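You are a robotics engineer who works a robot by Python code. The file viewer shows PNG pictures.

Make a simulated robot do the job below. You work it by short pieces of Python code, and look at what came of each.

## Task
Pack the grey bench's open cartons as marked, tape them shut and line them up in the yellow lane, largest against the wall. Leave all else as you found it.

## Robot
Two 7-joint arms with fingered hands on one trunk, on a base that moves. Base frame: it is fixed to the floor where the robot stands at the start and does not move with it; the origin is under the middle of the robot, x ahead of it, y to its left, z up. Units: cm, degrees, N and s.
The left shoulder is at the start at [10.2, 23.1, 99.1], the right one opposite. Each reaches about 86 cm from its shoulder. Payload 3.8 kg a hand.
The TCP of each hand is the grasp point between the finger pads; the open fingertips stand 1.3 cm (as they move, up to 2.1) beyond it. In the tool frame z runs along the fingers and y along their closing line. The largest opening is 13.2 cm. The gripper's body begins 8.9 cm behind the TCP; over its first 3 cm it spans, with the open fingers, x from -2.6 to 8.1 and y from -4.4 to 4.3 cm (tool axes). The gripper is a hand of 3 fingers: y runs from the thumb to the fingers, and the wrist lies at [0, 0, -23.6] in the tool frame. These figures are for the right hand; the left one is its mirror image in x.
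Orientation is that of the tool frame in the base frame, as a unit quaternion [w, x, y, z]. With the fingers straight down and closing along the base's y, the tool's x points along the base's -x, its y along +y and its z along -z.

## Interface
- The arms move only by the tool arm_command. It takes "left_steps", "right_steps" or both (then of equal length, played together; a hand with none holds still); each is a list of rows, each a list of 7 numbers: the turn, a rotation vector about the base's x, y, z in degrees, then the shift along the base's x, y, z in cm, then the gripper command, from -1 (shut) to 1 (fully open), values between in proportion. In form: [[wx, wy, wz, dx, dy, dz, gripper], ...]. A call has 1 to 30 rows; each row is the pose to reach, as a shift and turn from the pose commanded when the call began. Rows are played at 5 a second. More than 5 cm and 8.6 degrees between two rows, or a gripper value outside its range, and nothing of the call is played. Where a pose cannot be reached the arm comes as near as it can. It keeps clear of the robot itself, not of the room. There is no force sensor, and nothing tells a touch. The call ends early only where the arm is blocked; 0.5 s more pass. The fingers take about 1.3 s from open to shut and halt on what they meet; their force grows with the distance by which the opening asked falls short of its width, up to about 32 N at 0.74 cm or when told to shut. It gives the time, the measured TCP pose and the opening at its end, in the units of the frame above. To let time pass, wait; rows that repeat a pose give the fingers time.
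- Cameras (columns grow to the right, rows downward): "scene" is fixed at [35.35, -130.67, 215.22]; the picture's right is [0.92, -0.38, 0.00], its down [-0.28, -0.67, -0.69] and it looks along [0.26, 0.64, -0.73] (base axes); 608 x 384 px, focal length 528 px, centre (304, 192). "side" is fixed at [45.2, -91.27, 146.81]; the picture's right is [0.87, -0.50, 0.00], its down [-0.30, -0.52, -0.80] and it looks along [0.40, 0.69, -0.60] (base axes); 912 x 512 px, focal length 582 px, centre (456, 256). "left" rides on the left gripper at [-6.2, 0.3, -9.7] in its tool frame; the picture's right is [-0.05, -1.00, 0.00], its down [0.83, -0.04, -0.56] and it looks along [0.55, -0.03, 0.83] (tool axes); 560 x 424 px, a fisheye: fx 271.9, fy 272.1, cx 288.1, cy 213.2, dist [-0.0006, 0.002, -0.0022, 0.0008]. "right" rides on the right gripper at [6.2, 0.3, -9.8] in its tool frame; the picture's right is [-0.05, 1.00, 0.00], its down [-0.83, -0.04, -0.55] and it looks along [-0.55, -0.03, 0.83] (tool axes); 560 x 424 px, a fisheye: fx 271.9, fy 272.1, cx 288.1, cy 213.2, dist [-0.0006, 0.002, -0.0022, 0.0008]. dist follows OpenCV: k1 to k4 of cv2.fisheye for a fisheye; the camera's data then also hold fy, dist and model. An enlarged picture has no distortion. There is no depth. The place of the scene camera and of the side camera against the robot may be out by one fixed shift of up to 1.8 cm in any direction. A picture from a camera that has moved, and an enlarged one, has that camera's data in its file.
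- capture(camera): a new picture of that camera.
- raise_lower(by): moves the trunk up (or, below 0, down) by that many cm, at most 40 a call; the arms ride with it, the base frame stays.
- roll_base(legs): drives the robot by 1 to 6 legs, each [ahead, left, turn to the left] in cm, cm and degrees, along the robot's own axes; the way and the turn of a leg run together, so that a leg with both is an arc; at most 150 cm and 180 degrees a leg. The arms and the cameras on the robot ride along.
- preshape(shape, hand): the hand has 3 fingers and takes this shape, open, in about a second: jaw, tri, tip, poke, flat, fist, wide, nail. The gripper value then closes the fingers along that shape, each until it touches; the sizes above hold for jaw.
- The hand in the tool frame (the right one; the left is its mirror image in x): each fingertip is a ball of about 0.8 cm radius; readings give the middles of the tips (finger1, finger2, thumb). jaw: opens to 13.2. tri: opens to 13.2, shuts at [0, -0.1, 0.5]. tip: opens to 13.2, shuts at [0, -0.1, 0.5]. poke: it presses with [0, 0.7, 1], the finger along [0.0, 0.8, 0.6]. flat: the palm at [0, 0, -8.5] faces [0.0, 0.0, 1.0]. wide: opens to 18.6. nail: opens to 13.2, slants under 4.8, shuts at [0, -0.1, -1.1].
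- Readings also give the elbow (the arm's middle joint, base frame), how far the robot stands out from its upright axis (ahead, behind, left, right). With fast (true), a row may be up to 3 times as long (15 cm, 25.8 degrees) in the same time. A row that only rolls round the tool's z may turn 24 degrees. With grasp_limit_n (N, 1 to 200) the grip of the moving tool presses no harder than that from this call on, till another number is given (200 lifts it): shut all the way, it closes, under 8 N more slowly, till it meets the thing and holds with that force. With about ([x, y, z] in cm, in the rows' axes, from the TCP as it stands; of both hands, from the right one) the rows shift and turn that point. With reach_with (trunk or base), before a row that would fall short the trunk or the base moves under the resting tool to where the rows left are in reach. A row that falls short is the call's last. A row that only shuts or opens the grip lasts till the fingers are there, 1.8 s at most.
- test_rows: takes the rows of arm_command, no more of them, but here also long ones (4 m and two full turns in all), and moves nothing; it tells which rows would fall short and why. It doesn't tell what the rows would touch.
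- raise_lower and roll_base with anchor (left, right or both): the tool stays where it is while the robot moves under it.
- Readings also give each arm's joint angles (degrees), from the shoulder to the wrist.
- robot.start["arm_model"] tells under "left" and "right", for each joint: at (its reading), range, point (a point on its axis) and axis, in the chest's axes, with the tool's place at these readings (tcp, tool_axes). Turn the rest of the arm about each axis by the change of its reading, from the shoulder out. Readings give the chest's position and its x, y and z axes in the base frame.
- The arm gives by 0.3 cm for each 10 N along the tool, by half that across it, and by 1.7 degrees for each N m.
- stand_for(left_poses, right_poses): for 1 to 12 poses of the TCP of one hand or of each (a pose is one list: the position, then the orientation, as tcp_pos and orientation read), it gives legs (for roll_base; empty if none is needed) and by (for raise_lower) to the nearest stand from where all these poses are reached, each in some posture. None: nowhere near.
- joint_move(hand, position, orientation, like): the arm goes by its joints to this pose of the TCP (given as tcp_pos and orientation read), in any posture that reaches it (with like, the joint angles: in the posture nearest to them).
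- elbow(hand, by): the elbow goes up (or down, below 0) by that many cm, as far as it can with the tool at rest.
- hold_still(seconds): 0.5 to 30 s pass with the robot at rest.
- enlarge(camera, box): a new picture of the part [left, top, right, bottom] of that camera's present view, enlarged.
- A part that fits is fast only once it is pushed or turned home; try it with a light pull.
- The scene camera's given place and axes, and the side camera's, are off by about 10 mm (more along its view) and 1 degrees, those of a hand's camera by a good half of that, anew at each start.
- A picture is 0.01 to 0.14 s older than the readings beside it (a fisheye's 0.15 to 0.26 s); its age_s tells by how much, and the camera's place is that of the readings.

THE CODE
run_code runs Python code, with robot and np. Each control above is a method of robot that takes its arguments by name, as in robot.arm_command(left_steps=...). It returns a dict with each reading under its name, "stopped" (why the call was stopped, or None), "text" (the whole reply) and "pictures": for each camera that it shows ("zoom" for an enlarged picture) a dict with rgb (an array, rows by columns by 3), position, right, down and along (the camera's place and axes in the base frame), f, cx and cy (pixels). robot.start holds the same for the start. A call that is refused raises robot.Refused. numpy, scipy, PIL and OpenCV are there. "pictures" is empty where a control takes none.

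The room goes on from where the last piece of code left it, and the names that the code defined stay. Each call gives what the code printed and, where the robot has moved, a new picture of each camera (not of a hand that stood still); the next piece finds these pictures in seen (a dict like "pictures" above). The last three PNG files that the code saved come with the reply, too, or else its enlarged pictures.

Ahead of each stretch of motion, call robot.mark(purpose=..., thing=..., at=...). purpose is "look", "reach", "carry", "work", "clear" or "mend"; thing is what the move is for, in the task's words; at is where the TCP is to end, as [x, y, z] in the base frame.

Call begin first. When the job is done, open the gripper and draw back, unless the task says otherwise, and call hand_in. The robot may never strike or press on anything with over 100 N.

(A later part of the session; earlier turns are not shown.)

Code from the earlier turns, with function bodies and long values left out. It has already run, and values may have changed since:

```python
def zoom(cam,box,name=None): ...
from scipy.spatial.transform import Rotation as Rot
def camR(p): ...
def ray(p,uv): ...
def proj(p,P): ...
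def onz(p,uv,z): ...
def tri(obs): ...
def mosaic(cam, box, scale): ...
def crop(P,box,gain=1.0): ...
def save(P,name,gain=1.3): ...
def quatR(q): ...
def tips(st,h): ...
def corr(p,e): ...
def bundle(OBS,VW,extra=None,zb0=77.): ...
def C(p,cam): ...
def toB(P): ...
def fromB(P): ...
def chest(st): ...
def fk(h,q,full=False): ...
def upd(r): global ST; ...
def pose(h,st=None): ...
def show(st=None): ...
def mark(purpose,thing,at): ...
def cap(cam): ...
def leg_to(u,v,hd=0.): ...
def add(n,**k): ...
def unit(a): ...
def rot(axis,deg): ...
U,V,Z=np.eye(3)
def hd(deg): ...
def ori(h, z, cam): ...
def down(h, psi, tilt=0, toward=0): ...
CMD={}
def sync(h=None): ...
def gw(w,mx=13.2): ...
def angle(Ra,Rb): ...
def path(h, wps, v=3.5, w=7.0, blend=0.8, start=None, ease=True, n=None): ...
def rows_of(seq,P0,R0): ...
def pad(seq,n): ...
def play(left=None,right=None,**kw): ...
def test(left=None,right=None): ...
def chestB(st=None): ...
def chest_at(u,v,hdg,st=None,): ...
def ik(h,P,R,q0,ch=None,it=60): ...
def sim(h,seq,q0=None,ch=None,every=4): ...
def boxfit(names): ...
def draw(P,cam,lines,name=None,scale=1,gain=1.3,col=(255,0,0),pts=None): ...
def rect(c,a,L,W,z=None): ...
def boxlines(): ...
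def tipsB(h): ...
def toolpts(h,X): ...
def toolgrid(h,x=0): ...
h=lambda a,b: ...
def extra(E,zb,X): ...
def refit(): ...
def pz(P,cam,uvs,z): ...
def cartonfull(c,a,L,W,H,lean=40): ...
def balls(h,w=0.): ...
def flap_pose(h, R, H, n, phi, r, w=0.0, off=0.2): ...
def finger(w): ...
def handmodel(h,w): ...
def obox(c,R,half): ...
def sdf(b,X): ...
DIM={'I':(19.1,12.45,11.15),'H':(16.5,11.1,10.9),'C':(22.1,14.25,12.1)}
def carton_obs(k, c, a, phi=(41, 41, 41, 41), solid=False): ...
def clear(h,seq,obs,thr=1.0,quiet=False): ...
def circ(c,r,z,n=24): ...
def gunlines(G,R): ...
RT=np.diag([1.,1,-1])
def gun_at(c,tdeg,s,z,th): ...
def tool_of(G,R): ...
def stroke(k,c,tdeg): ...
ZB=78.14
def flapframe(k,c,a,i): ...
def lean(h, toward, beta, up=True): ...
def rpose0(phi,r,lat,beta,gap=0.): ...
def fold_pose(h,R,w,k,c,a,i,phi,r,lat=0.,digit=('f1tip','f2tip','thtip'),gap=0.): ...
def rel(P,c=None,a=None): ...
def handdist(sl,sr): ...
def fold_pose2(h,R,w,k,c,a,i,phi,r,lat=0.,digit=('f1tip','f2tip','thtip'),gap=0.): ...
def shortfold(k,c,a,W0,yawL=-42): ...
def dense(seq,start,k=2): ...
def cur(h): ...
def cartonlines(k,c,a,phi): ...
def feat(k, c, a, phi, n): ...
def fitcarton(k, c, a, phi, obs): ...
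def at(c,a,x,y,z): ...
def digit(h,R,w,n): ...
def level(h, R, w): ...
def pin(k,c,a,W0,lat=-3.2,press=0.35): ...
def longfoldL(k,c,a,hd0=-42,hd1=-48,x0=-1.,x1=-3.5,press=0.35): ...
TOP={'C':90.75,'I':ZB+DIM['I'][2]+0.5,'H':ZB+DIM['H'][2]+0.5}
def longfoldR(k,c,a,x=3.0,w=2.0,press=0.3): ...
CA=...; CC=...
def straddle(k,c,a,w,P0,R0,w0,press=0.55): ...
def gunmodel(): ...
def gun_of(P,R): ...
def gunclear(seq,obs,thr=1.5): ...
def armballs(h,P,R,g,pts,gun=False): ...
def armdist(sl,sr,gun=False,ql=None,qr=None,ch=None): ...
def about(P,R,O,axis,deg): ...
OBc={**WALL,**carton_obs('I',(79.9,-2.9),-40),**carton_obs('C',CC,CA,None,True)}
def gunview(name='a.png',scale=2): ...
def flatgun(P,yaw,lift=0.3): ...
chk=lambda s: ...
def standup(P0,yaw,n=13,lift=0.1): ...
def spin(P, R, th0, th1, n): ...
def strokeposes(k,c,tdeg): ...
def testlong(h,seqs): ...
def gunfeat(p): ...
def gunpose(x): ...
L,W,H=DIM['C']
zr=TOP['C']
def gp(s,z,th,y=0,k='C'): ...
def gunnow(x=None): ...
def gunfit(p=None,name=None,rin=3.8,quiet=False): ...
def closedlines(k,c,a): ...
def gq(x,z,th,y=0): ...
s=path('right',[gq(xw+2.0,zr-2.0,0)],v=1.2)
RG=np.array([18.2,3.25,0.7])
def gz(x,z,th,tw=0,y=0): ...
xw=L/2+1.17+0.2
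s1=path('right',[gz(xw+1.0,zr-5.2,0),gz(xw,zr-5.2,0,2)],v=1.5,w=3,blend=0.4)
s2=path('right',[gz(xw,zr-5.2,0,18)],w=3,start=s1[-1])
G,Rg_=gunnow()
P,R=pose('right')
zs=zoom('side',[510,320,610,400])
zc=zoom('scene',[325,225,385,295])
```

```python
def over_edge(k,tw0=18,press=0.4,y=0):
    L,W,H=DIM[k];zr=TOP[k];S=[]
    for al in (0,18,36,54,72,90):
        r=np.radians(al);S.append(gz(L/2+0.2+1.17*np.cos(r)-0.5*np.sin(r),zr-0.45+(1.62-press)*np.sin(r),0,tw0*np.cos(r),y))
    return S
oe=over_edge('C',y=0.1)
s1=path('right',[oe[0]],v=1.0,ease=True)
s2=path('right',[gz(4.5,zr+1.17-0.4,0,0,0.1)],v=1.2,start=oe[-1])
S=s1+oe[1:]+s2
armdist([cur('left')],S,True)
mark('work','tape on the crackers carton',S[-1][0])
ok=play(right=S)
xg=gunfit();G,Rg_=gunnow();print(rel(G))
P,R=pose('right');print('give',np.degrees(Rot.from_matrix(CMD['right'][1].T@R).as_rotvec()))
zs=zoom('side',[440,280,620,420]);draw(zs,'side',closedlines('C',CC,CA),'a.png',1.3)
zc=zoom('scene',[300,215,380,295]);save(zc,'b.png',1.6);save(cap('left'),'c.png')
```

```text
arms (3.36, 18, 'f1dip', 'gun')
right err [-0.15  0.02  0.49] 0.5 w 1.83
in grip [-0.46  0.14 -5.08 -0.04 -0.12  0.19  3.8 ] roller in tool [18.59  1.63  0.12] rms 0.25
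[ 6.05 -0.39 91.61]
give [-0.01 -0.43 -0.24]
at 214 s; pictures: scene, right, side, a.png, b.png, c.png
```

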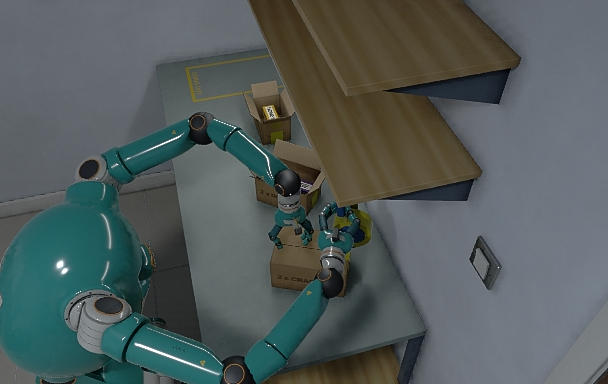

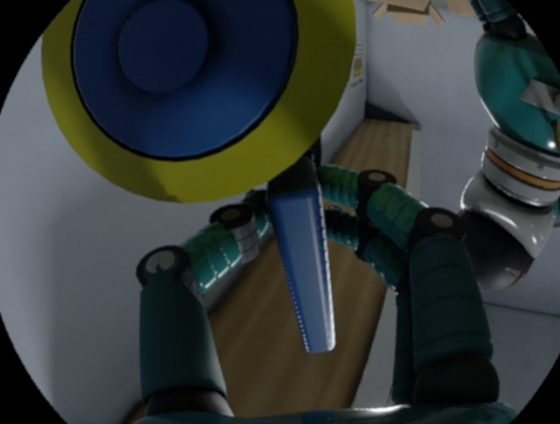

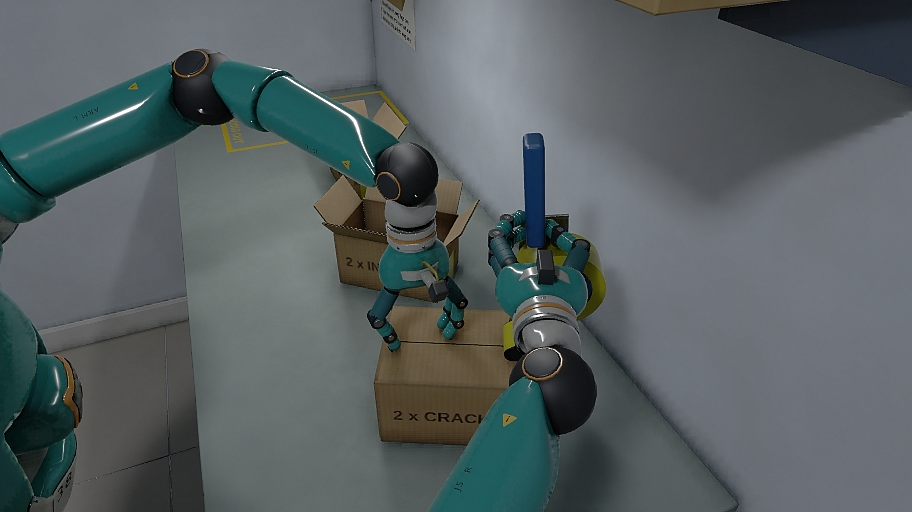

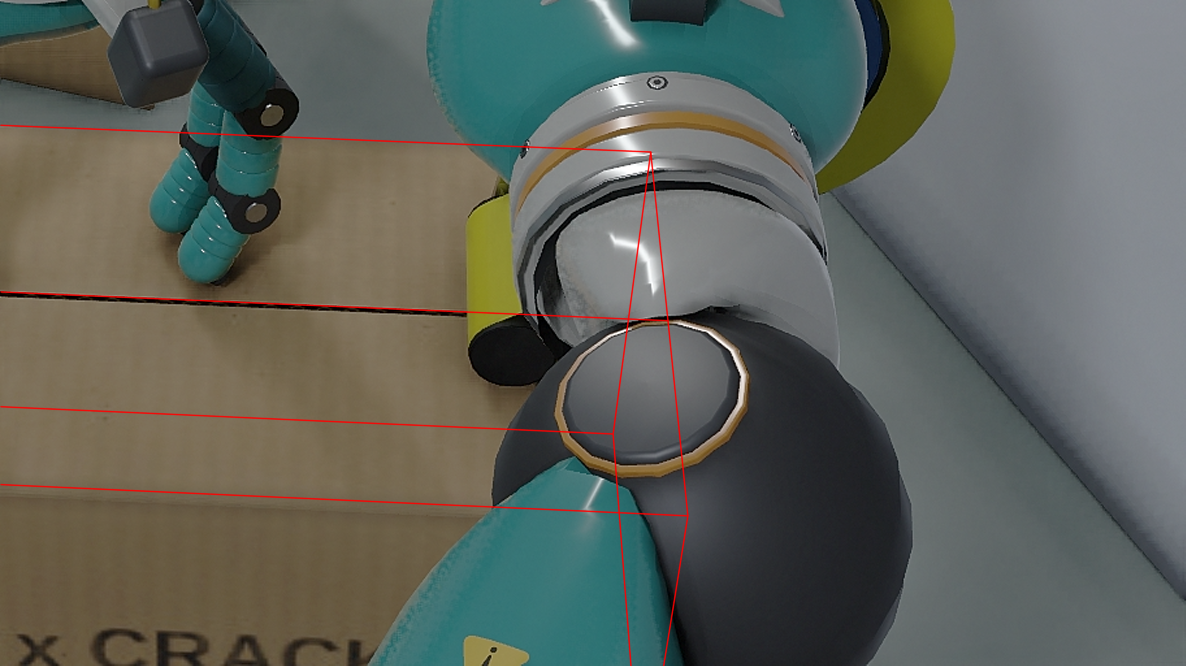

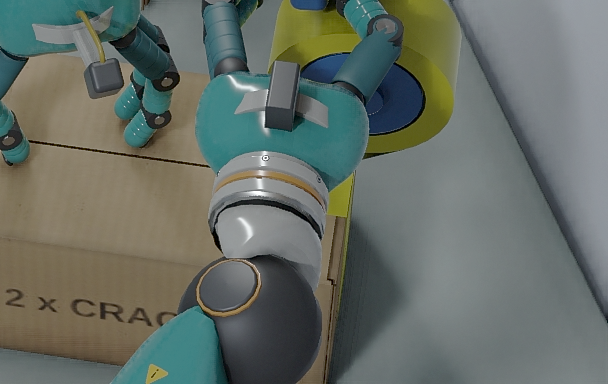

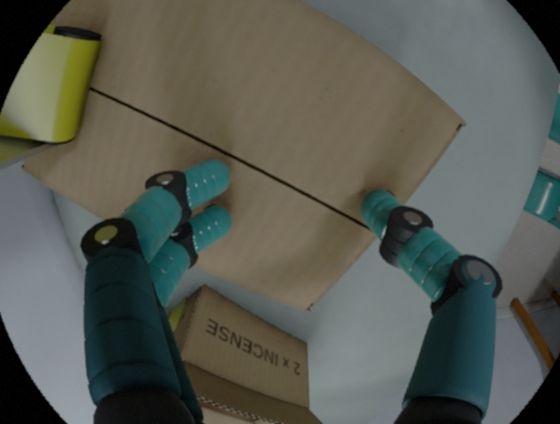

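```python
KT=6.0;MG=3.3
def gf(x,z,th,al,N,T=3.7,y=0):
    # hand pose that puts the roller's centre at (x,z), gun at th, pressing N on a face whose normal leans al toward the travel
    t=hd(CA+180);a_=np.radians(al);n=Z*np.cos(a_)+t*np.sin(a_);tau=t*np.cos(a_)-Z*np.sin(a_)
    r=np.radians(th);a=-(t*np.sin(r)+Z*np.cos(r));b=t*np.cos(r)-Z*np.sin(r);F=N*n-T*tau
    M=18.3*(F@b)-3.3*(F@a)+MG*(8*np.sin(r)+1.6*np.cos(r))
    P,R,g=gz(x,z,th,-M/KT,y);return P-F*0.02,R,g
def side_hold(k,c,a,x=-5.0,press=0.5,toward=None,beta=48):
    R=lean('left',a-64.4 if toward is None else toward,beta);d=digit('left',R,0.3,'f2tip')
    return at(c,a,x,DIM[k][1]/2-0.9,TOP[k]+0.8-press)-d,R,gw(0.3)
RG=np.array([18.15,3.3,0.55])
hp=side_hold('C',CC,CA)
P0,R0,g0=cur('left')
sl=path('left',[(P0+Z*1.6,R0,g0),(hp[0]+Z*1.8,hp[1],hp[2]),hp],v=1.6,w=7,blend=0.6)
def endstroke(k,x0,Ntop=14,down=6.5,y=0):
    L,W,H=DIM[k];zr=TOP[k];xe=-(L/2-0.45)
    top=path('right',[gf(x0-2,zr+1.17,5,0,Ntop,y=y),gf(xe,zr+1.17,5,0,Ntop,y=y)],v=1.6)
    cor=[]
    for al in np.linspace(0,90,14)[1:]:
        r=np.radians(al);f_=al/90
        cor.append(gf(xe-0.6*f_-1.17*np.sin(r),zr-0.45*f_+1.17*np.cos(r),5+63*f_,al,Ntop+(8-Ntop)*min(1,f_*2),y=y))
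    wall=path('right',[gf(-(L/2+0.15+1.17),zr-down,68,90,8,y=y)],v=1.2,start=cor[-1])
    return top,cor,wall
top,cor,wall=endstroke('C',4.5)
print('now',rel(CMD['right'][0]),'first',rel(top[0][0]),rel(top[3][0]),rel(top[-1][0]))
print([ (np.round(rel(p[0]),1).tolist(),round(angle(p[1],gq(0,0,0)[1]))) for p in cor+wall[-1:]])
clear('left',sl,{k:v for k,v in OBc.items() if k!='Cbody'},2)
ql,qr=armdist(sl,[cur('right')],True)
armdist([sl[-1]],top+cor+wall,True,ql,qr)
test(left=sl+[sl[-1]]*len(top+cor+wall),right=[cur('right')]*len(sl)+top+cor+wall);
```

```text
now [  7.75  -0.6  109.72] first [  7.22  -0.59 109.76] [  2.58  -0.55 110.01] [ -8.97  -0.55 110.01]
[([-10.7, -0.6, 110.1], 5), ([-12.4, -0.6, 110.0], 11), ([-14.1, -0.6, 109.7], 18), ([-15.8, -0.6, 109.3], 23), ([-17.4, -0.5, 108.8], 29), ([-19.0, -0.5, 108.1], 34), ([-20.6, -0.5, 107.3], 40), ([-22.0, -0.6, 106.4], 46), ([-23.4, -0.6, 105.3], 52), ([-24.7, -0.5, 104.2], 58), ([-25.8, -0.5, 102.9], 64), ([-26.9, -0.6, 101.5], 70), ([-27.8, -0.5, 100.1], 76), ([-27.8, -0.5, 94.0], 76)]
left clearance {}
arms (3.54, 0, 'f1dip', 'gun')
arms (1.89, 6, 'thtip', 'gun')
every row is in reach
left fingertips at the last pose, as now bent (base frame): [[75.6, -38.5, 92.9], [75.9, -37.0, 91.1], [68.3, -36.9, 92.1]]
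right fingertips at the last pose, as now bent (base frame): [[51.1, -30.3, 92.4], [49.1, -29.0, 92.8], [50.8, -30.1, 95.8]]
at 214 s; pictures: scene, side
```

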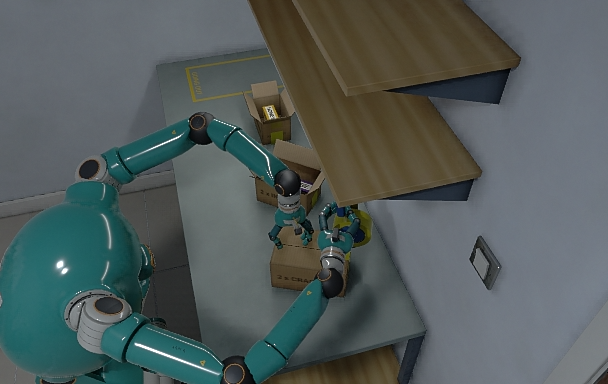

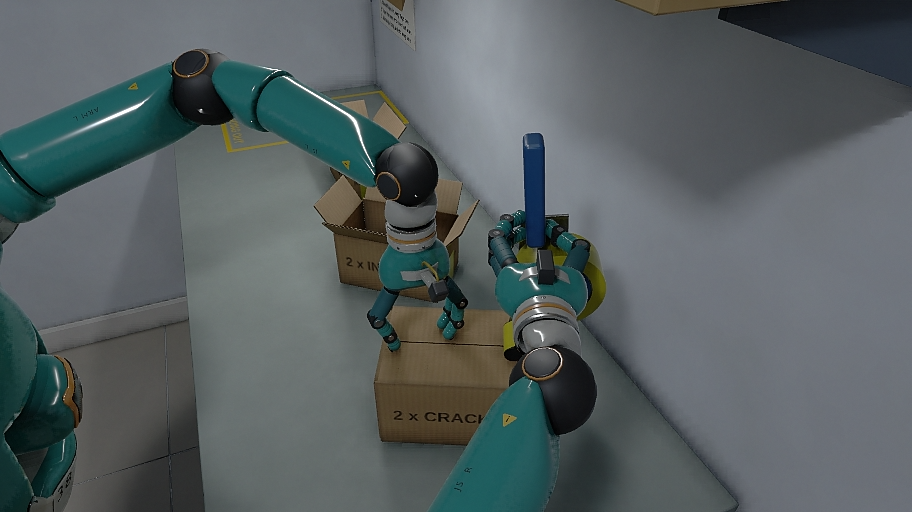

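```python
RG=np.array([18.0,3.3,0.55])
top,cor,wall=endstroke('C',4.5)
mark('work','tape on the crackers carton',top[-1][0])
ok=play(left=sl,right=[cur('right')]*(len(sl)-2)+top)
xg=gunfit();G,Rg_=gunnow();print(rel(G))
P,R=pose('right');print('give',np.degrees(Rot.from_matrix(CMD['right'][1].T@R).as_rotvec()))
zs=zoom('side',[340,280,580,460]);draw(zs,'side',closedlines('C',CC,CA),'a.png',1.3)
zc=zoom('scene',[250,205,370,300]);save(zc,'b.png',1.6);save(cap('left'),'c.png')
```

```text
left err [-0.03 -0.05  0.33] 0.3 w 0.24
right err [-0.08 -0.09  0.04] 0.2 w 1.83
in grip [ 0.19 -2.33 -4.25  0.05 -0.1   0.14  3.79] roller in tool [18.63  1.92  0.9 ] rms 0.37
[-11.34   0.29  91.32]
give [-0.08 -0.16  0.09]
at 219 s; pictures: scene, right, left, side, a.png, b.png, c.png
```

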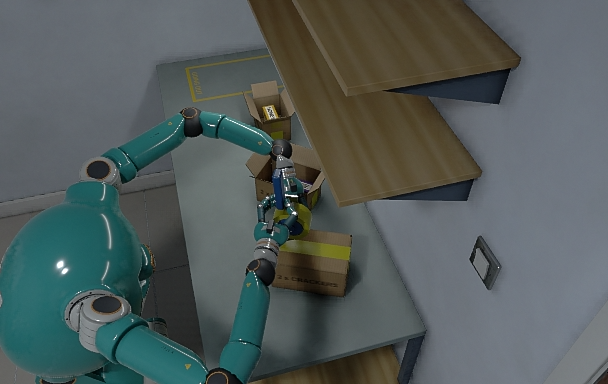

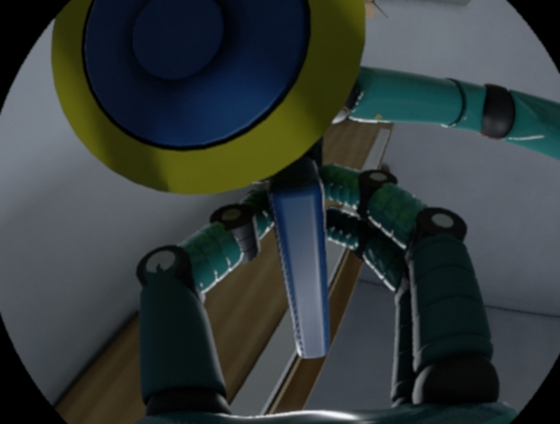

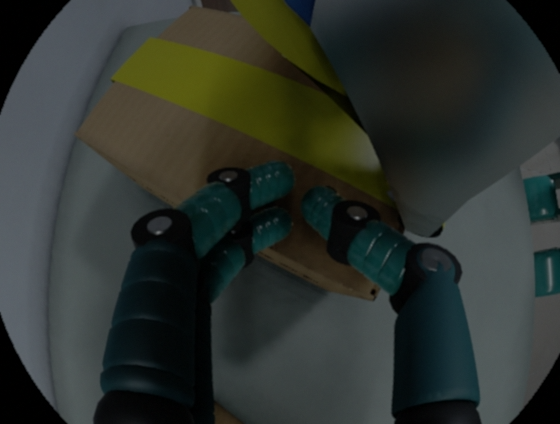

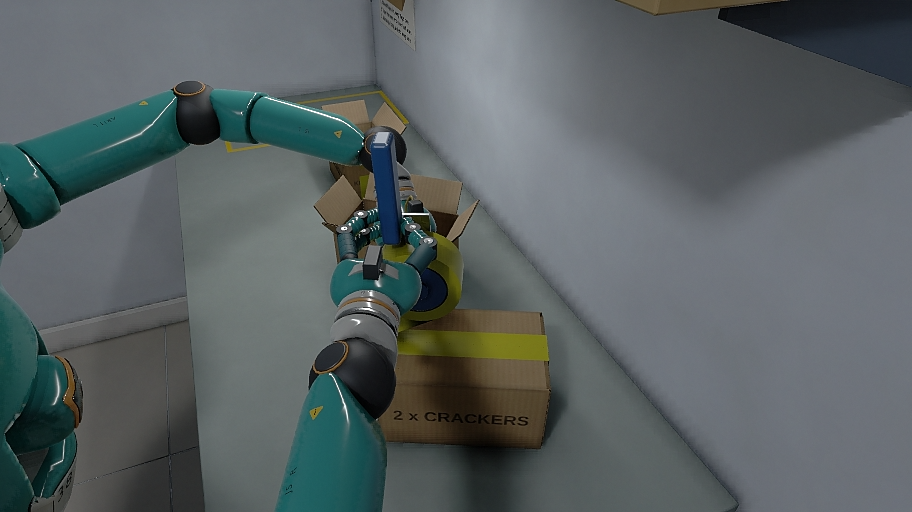

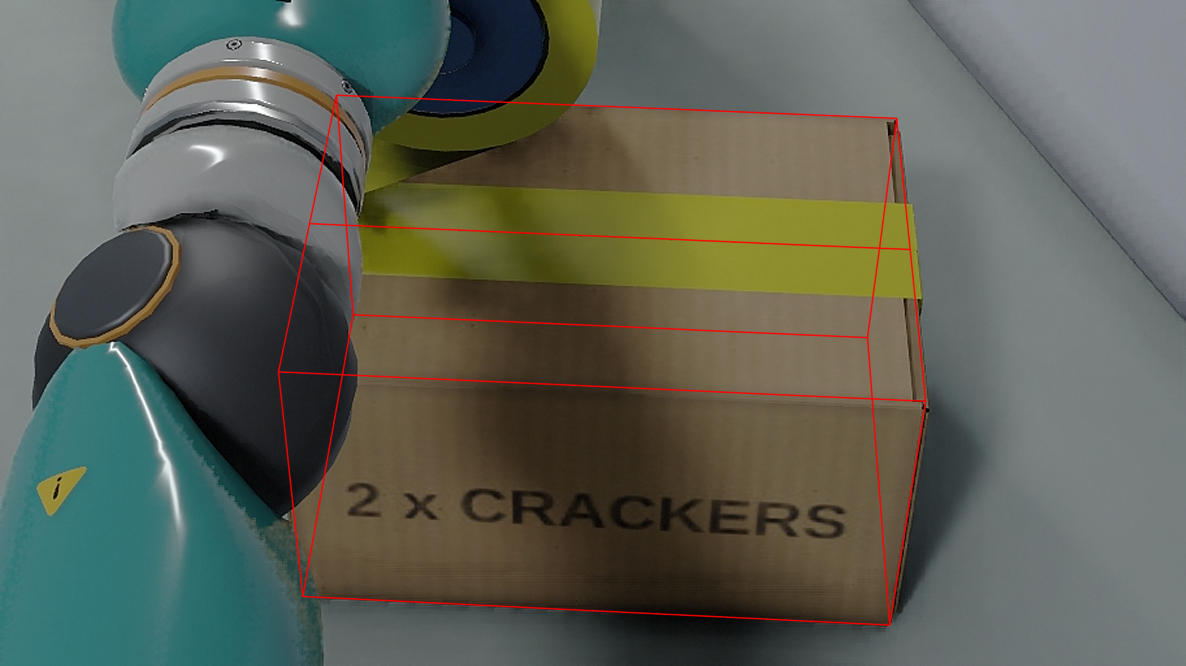

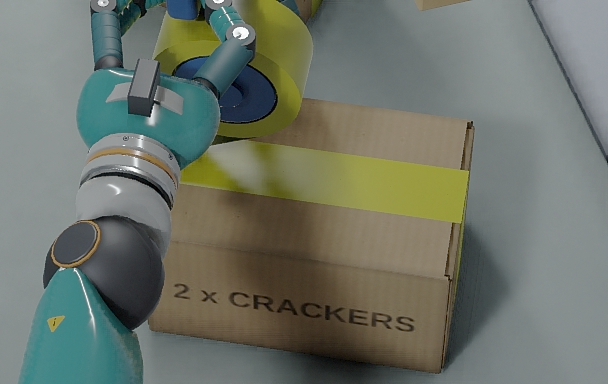

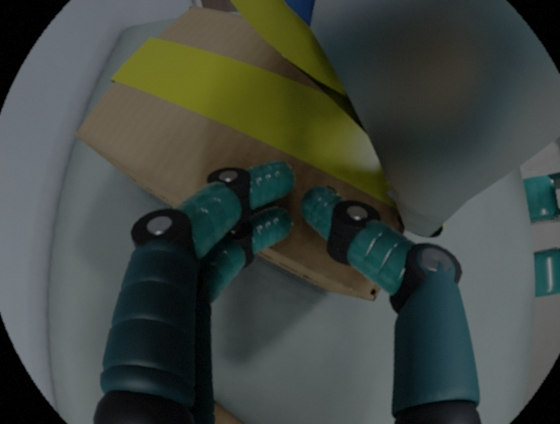

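```python
def endstroke(k,x0,Ntop=14,down=6.5,y=0,T=2.7):
    L,W,H=DIM[k];zr=TOP[k];xe=-(L/2-0.45)
    top=path('right',[gf(x0-2,zr+1.17,5,0,Ntop,T,y),gf(xe,zr+1.17,5,0,Ntop,T,y)],v=1.6)
    cor=[]
    for al in np.linspace(0,90,14)[1:]:
        r=np.radians(al);f_=al/90
        cor.append(gf(xe-0.6*f_-1.17*np.sin(r),zr-0.45*min(1,2*f_)+1.17*np.cos(r),5+63*f_,al,Ntop+(8-Ntop)*min(1,f_*1.5),T,y))
    wall=path('right',[gf(-(L/2+0.15+1.17),zr-down,68,90,8,T,y)],v=1.2,start=cor[-1])
    return top,cor,wall
top,cor,wall=endstroke('C',4.5,y=-0.1)
print(angle(cor[0][1],CMD['right'][1]),cor[0][0]-CMD['right'][0])
S=dense(cor[:1],cur('right'),2)+cor[1:]+wall
mark('work','tape on the crackers carton',S[-1][0])
ok=play(right=S)
xg=gunfit();G,Rg_=gunnow();print(rel(G),np.degrees(np.arctan2(-Rg_[:,0]@hd(CA+180),-Rg_[2,0])))
P,R=pose('right');print('give',np.degrees(Rot.from_matrix(CMD['right'][1].T@R).as_rotvec()))
zs=zoom('side',[300,280,580,460]);draw(zs,'side',closedlines('C',CC,CA)+gunlines(G,Rg_),'a.png',1.3)
zc=zoom('scene',[230,205,320,300]);save(zc,'b.png',1.6);save(cap('left'),'c.png')
```

```text
9.615617772704873 [-1.56  0.64  0.01]
right err [-0.17  0.19  0.04] 0.9 w 1.76
in grip [ 4.93 -2.18  9.85  0.03 -0.12  0.06  3.74] roller in tool [17.56  6.33  1.17] rms 0.28
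[-12.08   0.71  84.13] 68.00597664235316
give [-0.07 -0.33  0.78]
at 223 s; pictures: scene, right, side, a.png, b.png, c.png
```

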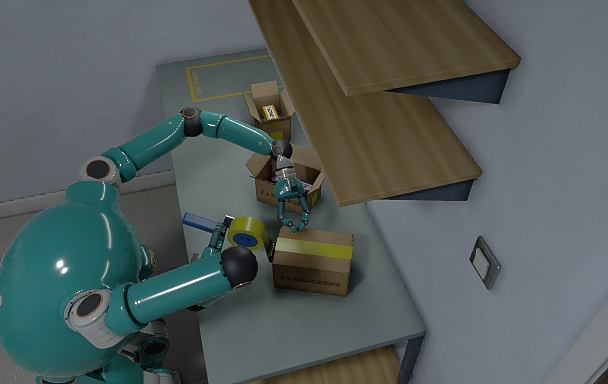

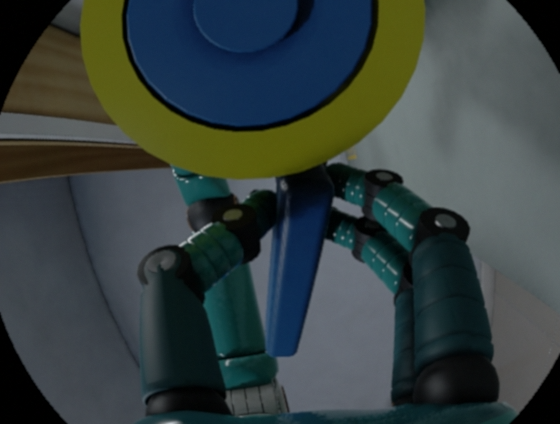

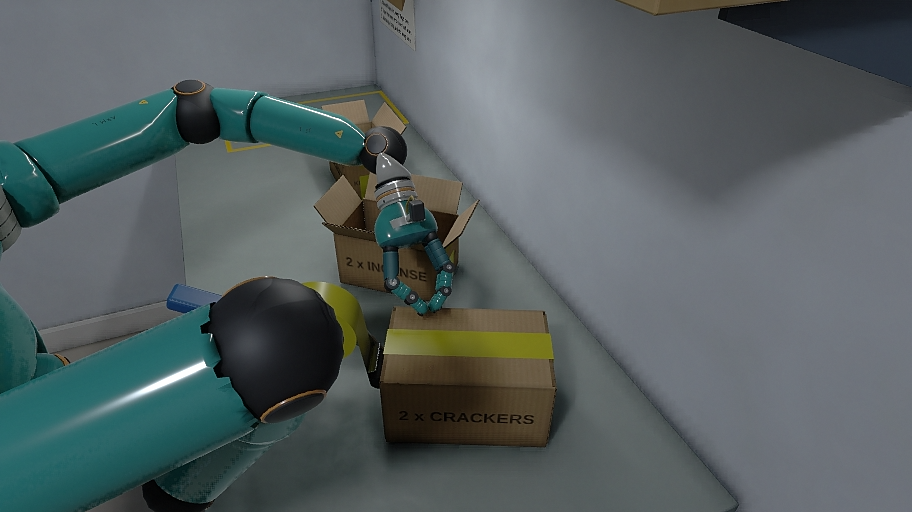

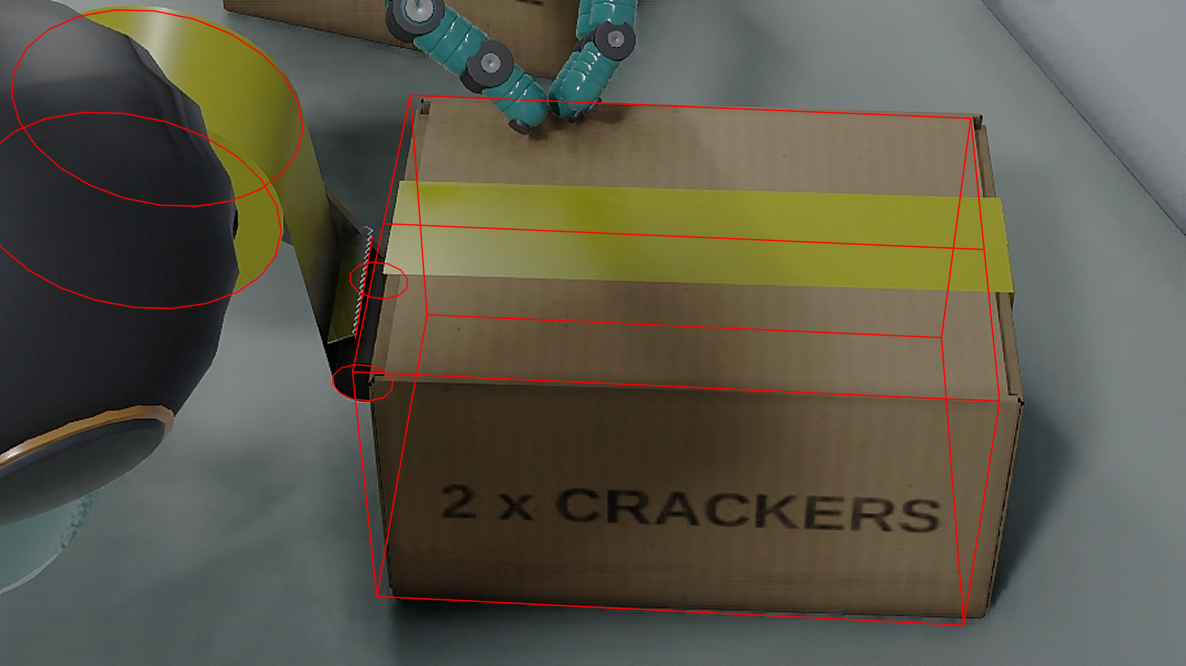

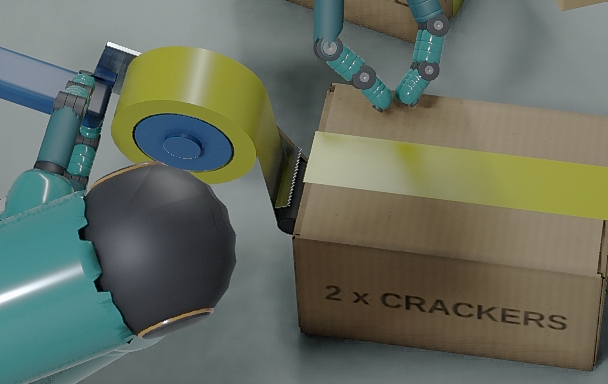

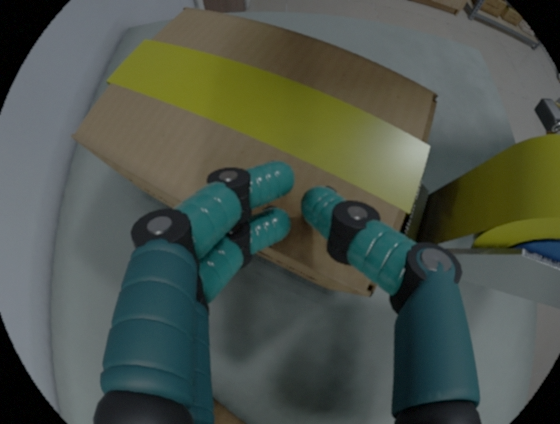

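```python
zs=zoom('side',[345,315,425,405]);save(zs,'a.png',1.8)
zc=zoom('scene',[258,225,298,275]);save(zc,'b.png',1.8)
zl=zoom('left',[370,110,490,270]);save(zl,'c.png',1.8)
print(zs['rgb'].shape,zc['rgb'].shape,zl['rgb'].shape)
```

```text
(512, 912, 3) (384, 608, 3) (560, 560, 3)
at 223 s; pictures: a.png, b.png, c.png
```

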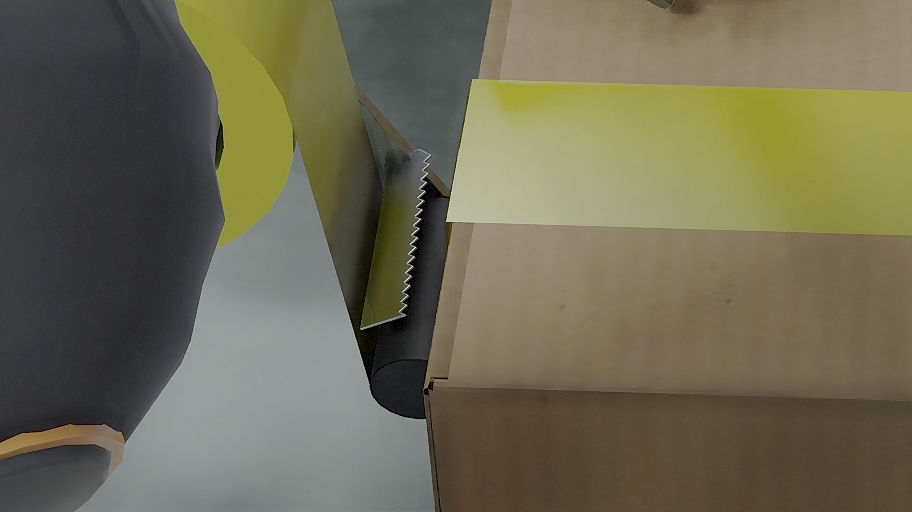

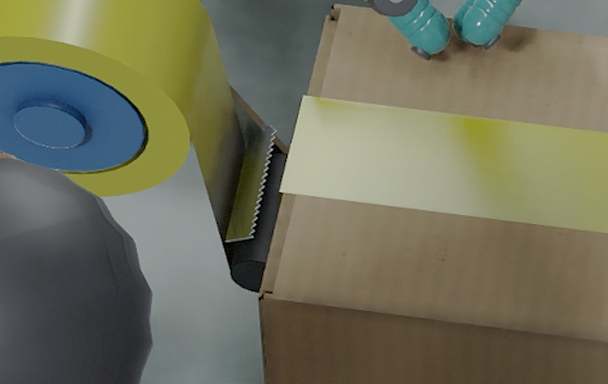

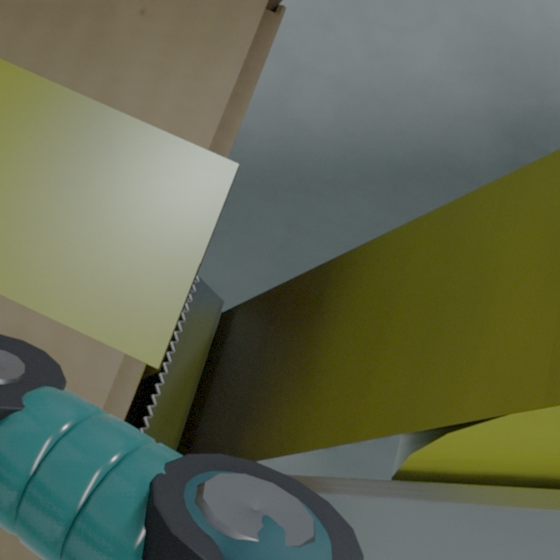

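```python
def ony(P,cam,uv,y):
    o,d=ray(C(P,cam),uv);o2=rel(toB(o));d2=rel(toB(o+d))-o2;return o2+d2*(y-o2[1])/d2[1]
for y in (-2.45,-2,-1.5): print('roller end',ony(zs,'side',(417,388),y),'blade',ony(zs,'side',(405,315),y),ony(zc,'scene',(253,237),y))
print('top corner',rel(pz(zs,'side',[(426,392)],ZB+12.1)[0]),rel(pz(zc,'scene',[(260,298)],ZB+12.1)[0]),rel(pz(zc,'scene',[(333,8)],ZB+12.1)[0]))
print('tape edge',[np.round(rel(p),2) for p in pz(zs,'side',[(472,79),(446,222)],zr)])
print('short flap edge',[np.round(rel(p),2) for p in pz(zs,'side',[(491,0),(427,378)],ZB+12.35)])
z2=zoom('side',[370,290,570,460]);save(z2,'a.png',1.5)
```

```text
roller end [-11.79  -2.45  84.78] blade [-11.89  -2.45  87.39] [-11.91  -2.45  87.41]
roller end [-11.89  -2.    84.26] blade [-12.    -2.    86.89] [-12.03  -2.    86.78]
roller end [-12.01  -1.5   83.67] blade [-12.12  -1.5   86.33] [-12.17  -1.5   86.08]
top corner [-10.45  -7.22  90.24] [-10.46  -7.22  90.24] [-10.61   7.21  90.24]
tape edge [array([-10.75,   2.26,  90.75]), array([-10.67,  -2.54,  90.75])]
short flap edge [array([-10.74,   5.4 ,  90.49]), array([-10.44,  -7.04,  90.49])]
at 223 s; pictures: a.png
```

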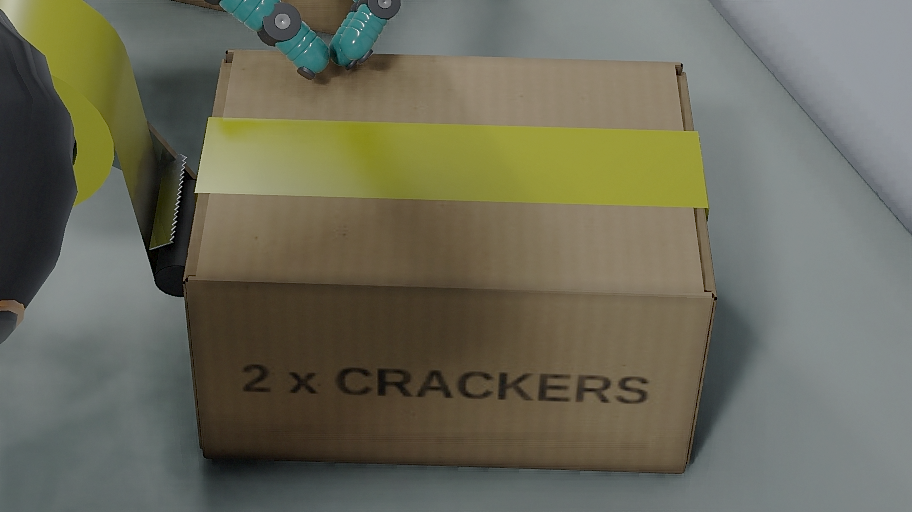

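```python
CC=at(CC,CA,0.6,0,0)[:2];RG=np.array([18.3,3.3,0.55])
def cutseq(k,z,th0=68,th1=34,N=5.5,T=2.5,y=0):
    L=DIM[k][0];xw=L/2+0.15;S=[]
    for th in np.linspace(th0,42,6)[1:]:
        S.append(gf(-(xw+1.17),z,th,90,np.interp(th,[42,th0],[4.5,6.5]),T,y))
    for th in np.linspace(42,th1,4)[1:]:
        r=np.radians(th);bt=1.08*np.sin(r)-2.54*np.cos(r);bz=1.08*np.cos(r)+2.54*np.sin(r)
        S.append(gf(-(xw-bt),z+2.5-bz,th,90,np.interp(th,[th1,42],[N,4.5]),T,y))
    return S
cs=cutseq('C',84.4,y=-0.1)
print([ (np.round(rel(p[0]),1).tolist(),round(angle(p[1],gq(0,0,0)[1]))) for p in [cur('right')]+cs])
S=dense(cs,cur('right'),2)[1::2]
Pl,Rl,gl=cur('left')
armdist([cur('left')],S,True);test(right=S)
mark('work','tape on the crackers carton',S[-1][0])
ok=play(left=[(Pl-Z*0.25,Rl,gl)],right=S+S[-1:])
xg=gunfit();G,Rg_=gunnow();print(rel(G),np.degrees(np.arctan2(-Rg_[:,0]@hd(CA+180),-Rg_[2,0])))
P,R=pose('right');print('give',np.degrees(Rot.from_matrix(CMD['right'][1].T@R).as_rotvec()))
zs=zoom('side',[345,315,425,405]);save(zs,'a.png',1.8)
zc=zoom('scene',[258,225,298,275]);save(zc,'b.png',1.8)
zl=zoom('left',[370,110,490,270]);save(zl,'c.png',1.8)
```

```text
[([-28.3, -0.7, 94.0], 79), ([-27.0, -0.7, 95.6], 72), ([-25.9, -0.7, 96.9], 68), ([-24.7, -0.7, 98.1], 63), ([-23.5, -0.7, 99.2], 58), ([-22.1, -0.7, 100.2], 53), ([-21.4, -0.6, 100.7], 52), ([-20.8, -0.7, 101.1], 51), ([-20.1, -0.6, 101.6], 50)]
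arms (2.47, 7, 'thdip', 'gun')
every row is in reach
right fingertips at the last pose, as now bent (base frame): [[57.3, -34.1, 99.5], [55.9, -33.4, 101.3], [58.3, -35.1, 102.9]]
left err [ 0.13 -0.07  0.58] 0.7 w 0.27
right err [-0.45  0.21  0.03] 1.4 w 1.81
in grip [ 4.55 -2.17 14.78  0.08 -0.11  0.36  3.77] roller in tool [16.99  7.83  1.49] rms 0.36
[-13.1    0.87  84.44] 33.6488126091342
give [-0.3  -0.23  1.31]
at 226 s; pictures: scene, right, side, a.png, b.png, c.png
```

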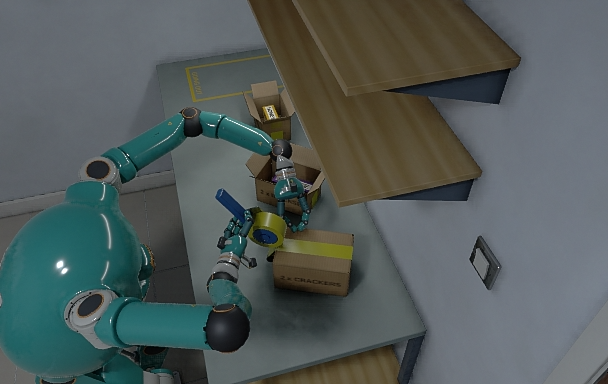

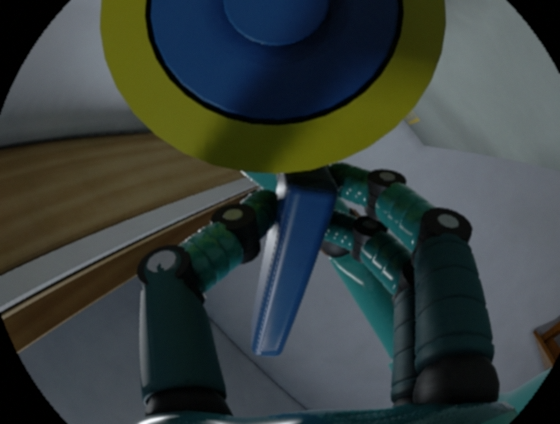

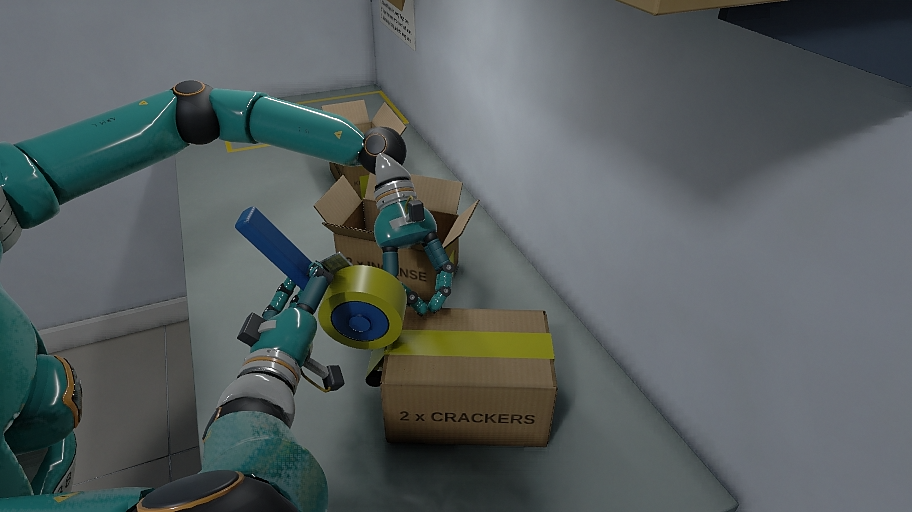

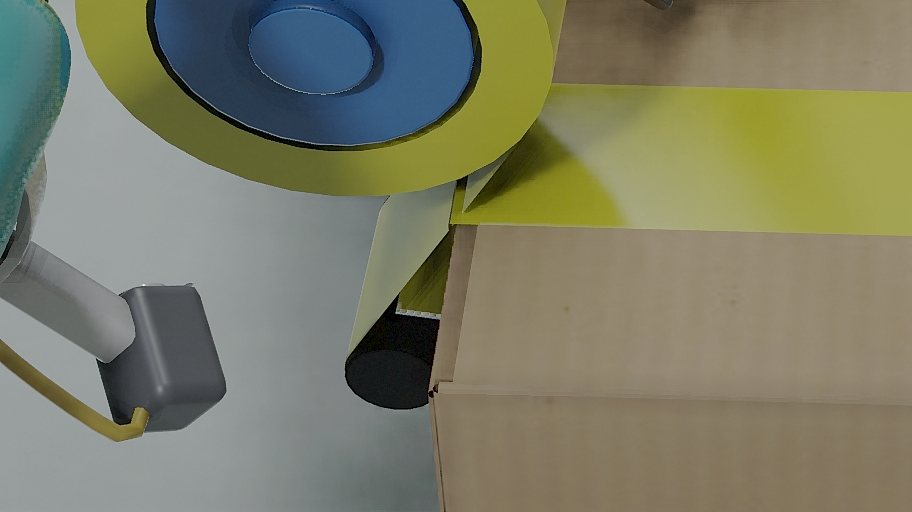

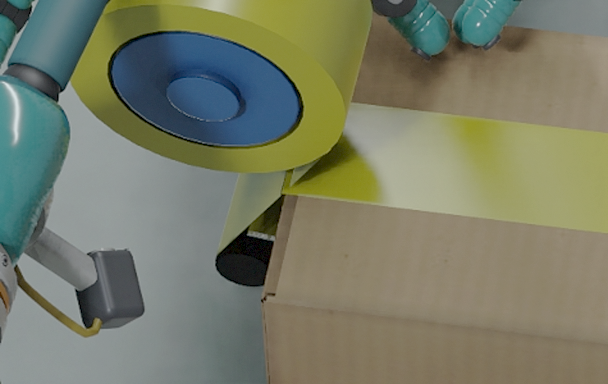

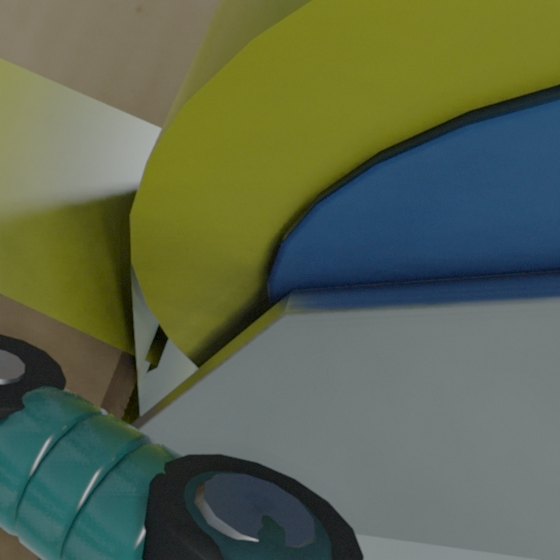

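```python
S=path('right',[gf(-15.5,84.6,34,90,0,0,-0.1)],v=1.2,w=4)
mark('work','tape on the crackers carton',S[-1][0])
ok=play(right=S)
xg=gunfit();G,Rg_=gunnow();print(rel(G),np.degrees(np.arctan2(-Rg_[:,0]@hd(CA+180),-Rg_[2,0])))
P,R=pose('right');print('give',np.degrees(Rot.from_matrix(CMD['right'][1].T@R).as_rotvec()))
zs=zoom('side',[335,315,415,405]);save(zs,'a.png',1.8)
zc=zoom('scene',[252,225,292,275]);save(zc,'b.png',1.8)
zl=zoom('left',[370,110,490,270]);save(zl,'c.png',1.8)
```

```text
right err [-0.09 -0.16  0.03] 0.2 w 1.81
in grip [ -0.07 -12.88  12.07   1.08  -0.11  -3.17   4.29] roller in tool [17.91  7.03  0.81] rms 2.98
[-17.83   0.02  83.12] 24.75264334385778
give [ 0.09 -0.08  0.17]
at 227 s; pictures: scene, right, side, a.png, b.png, c.png
```

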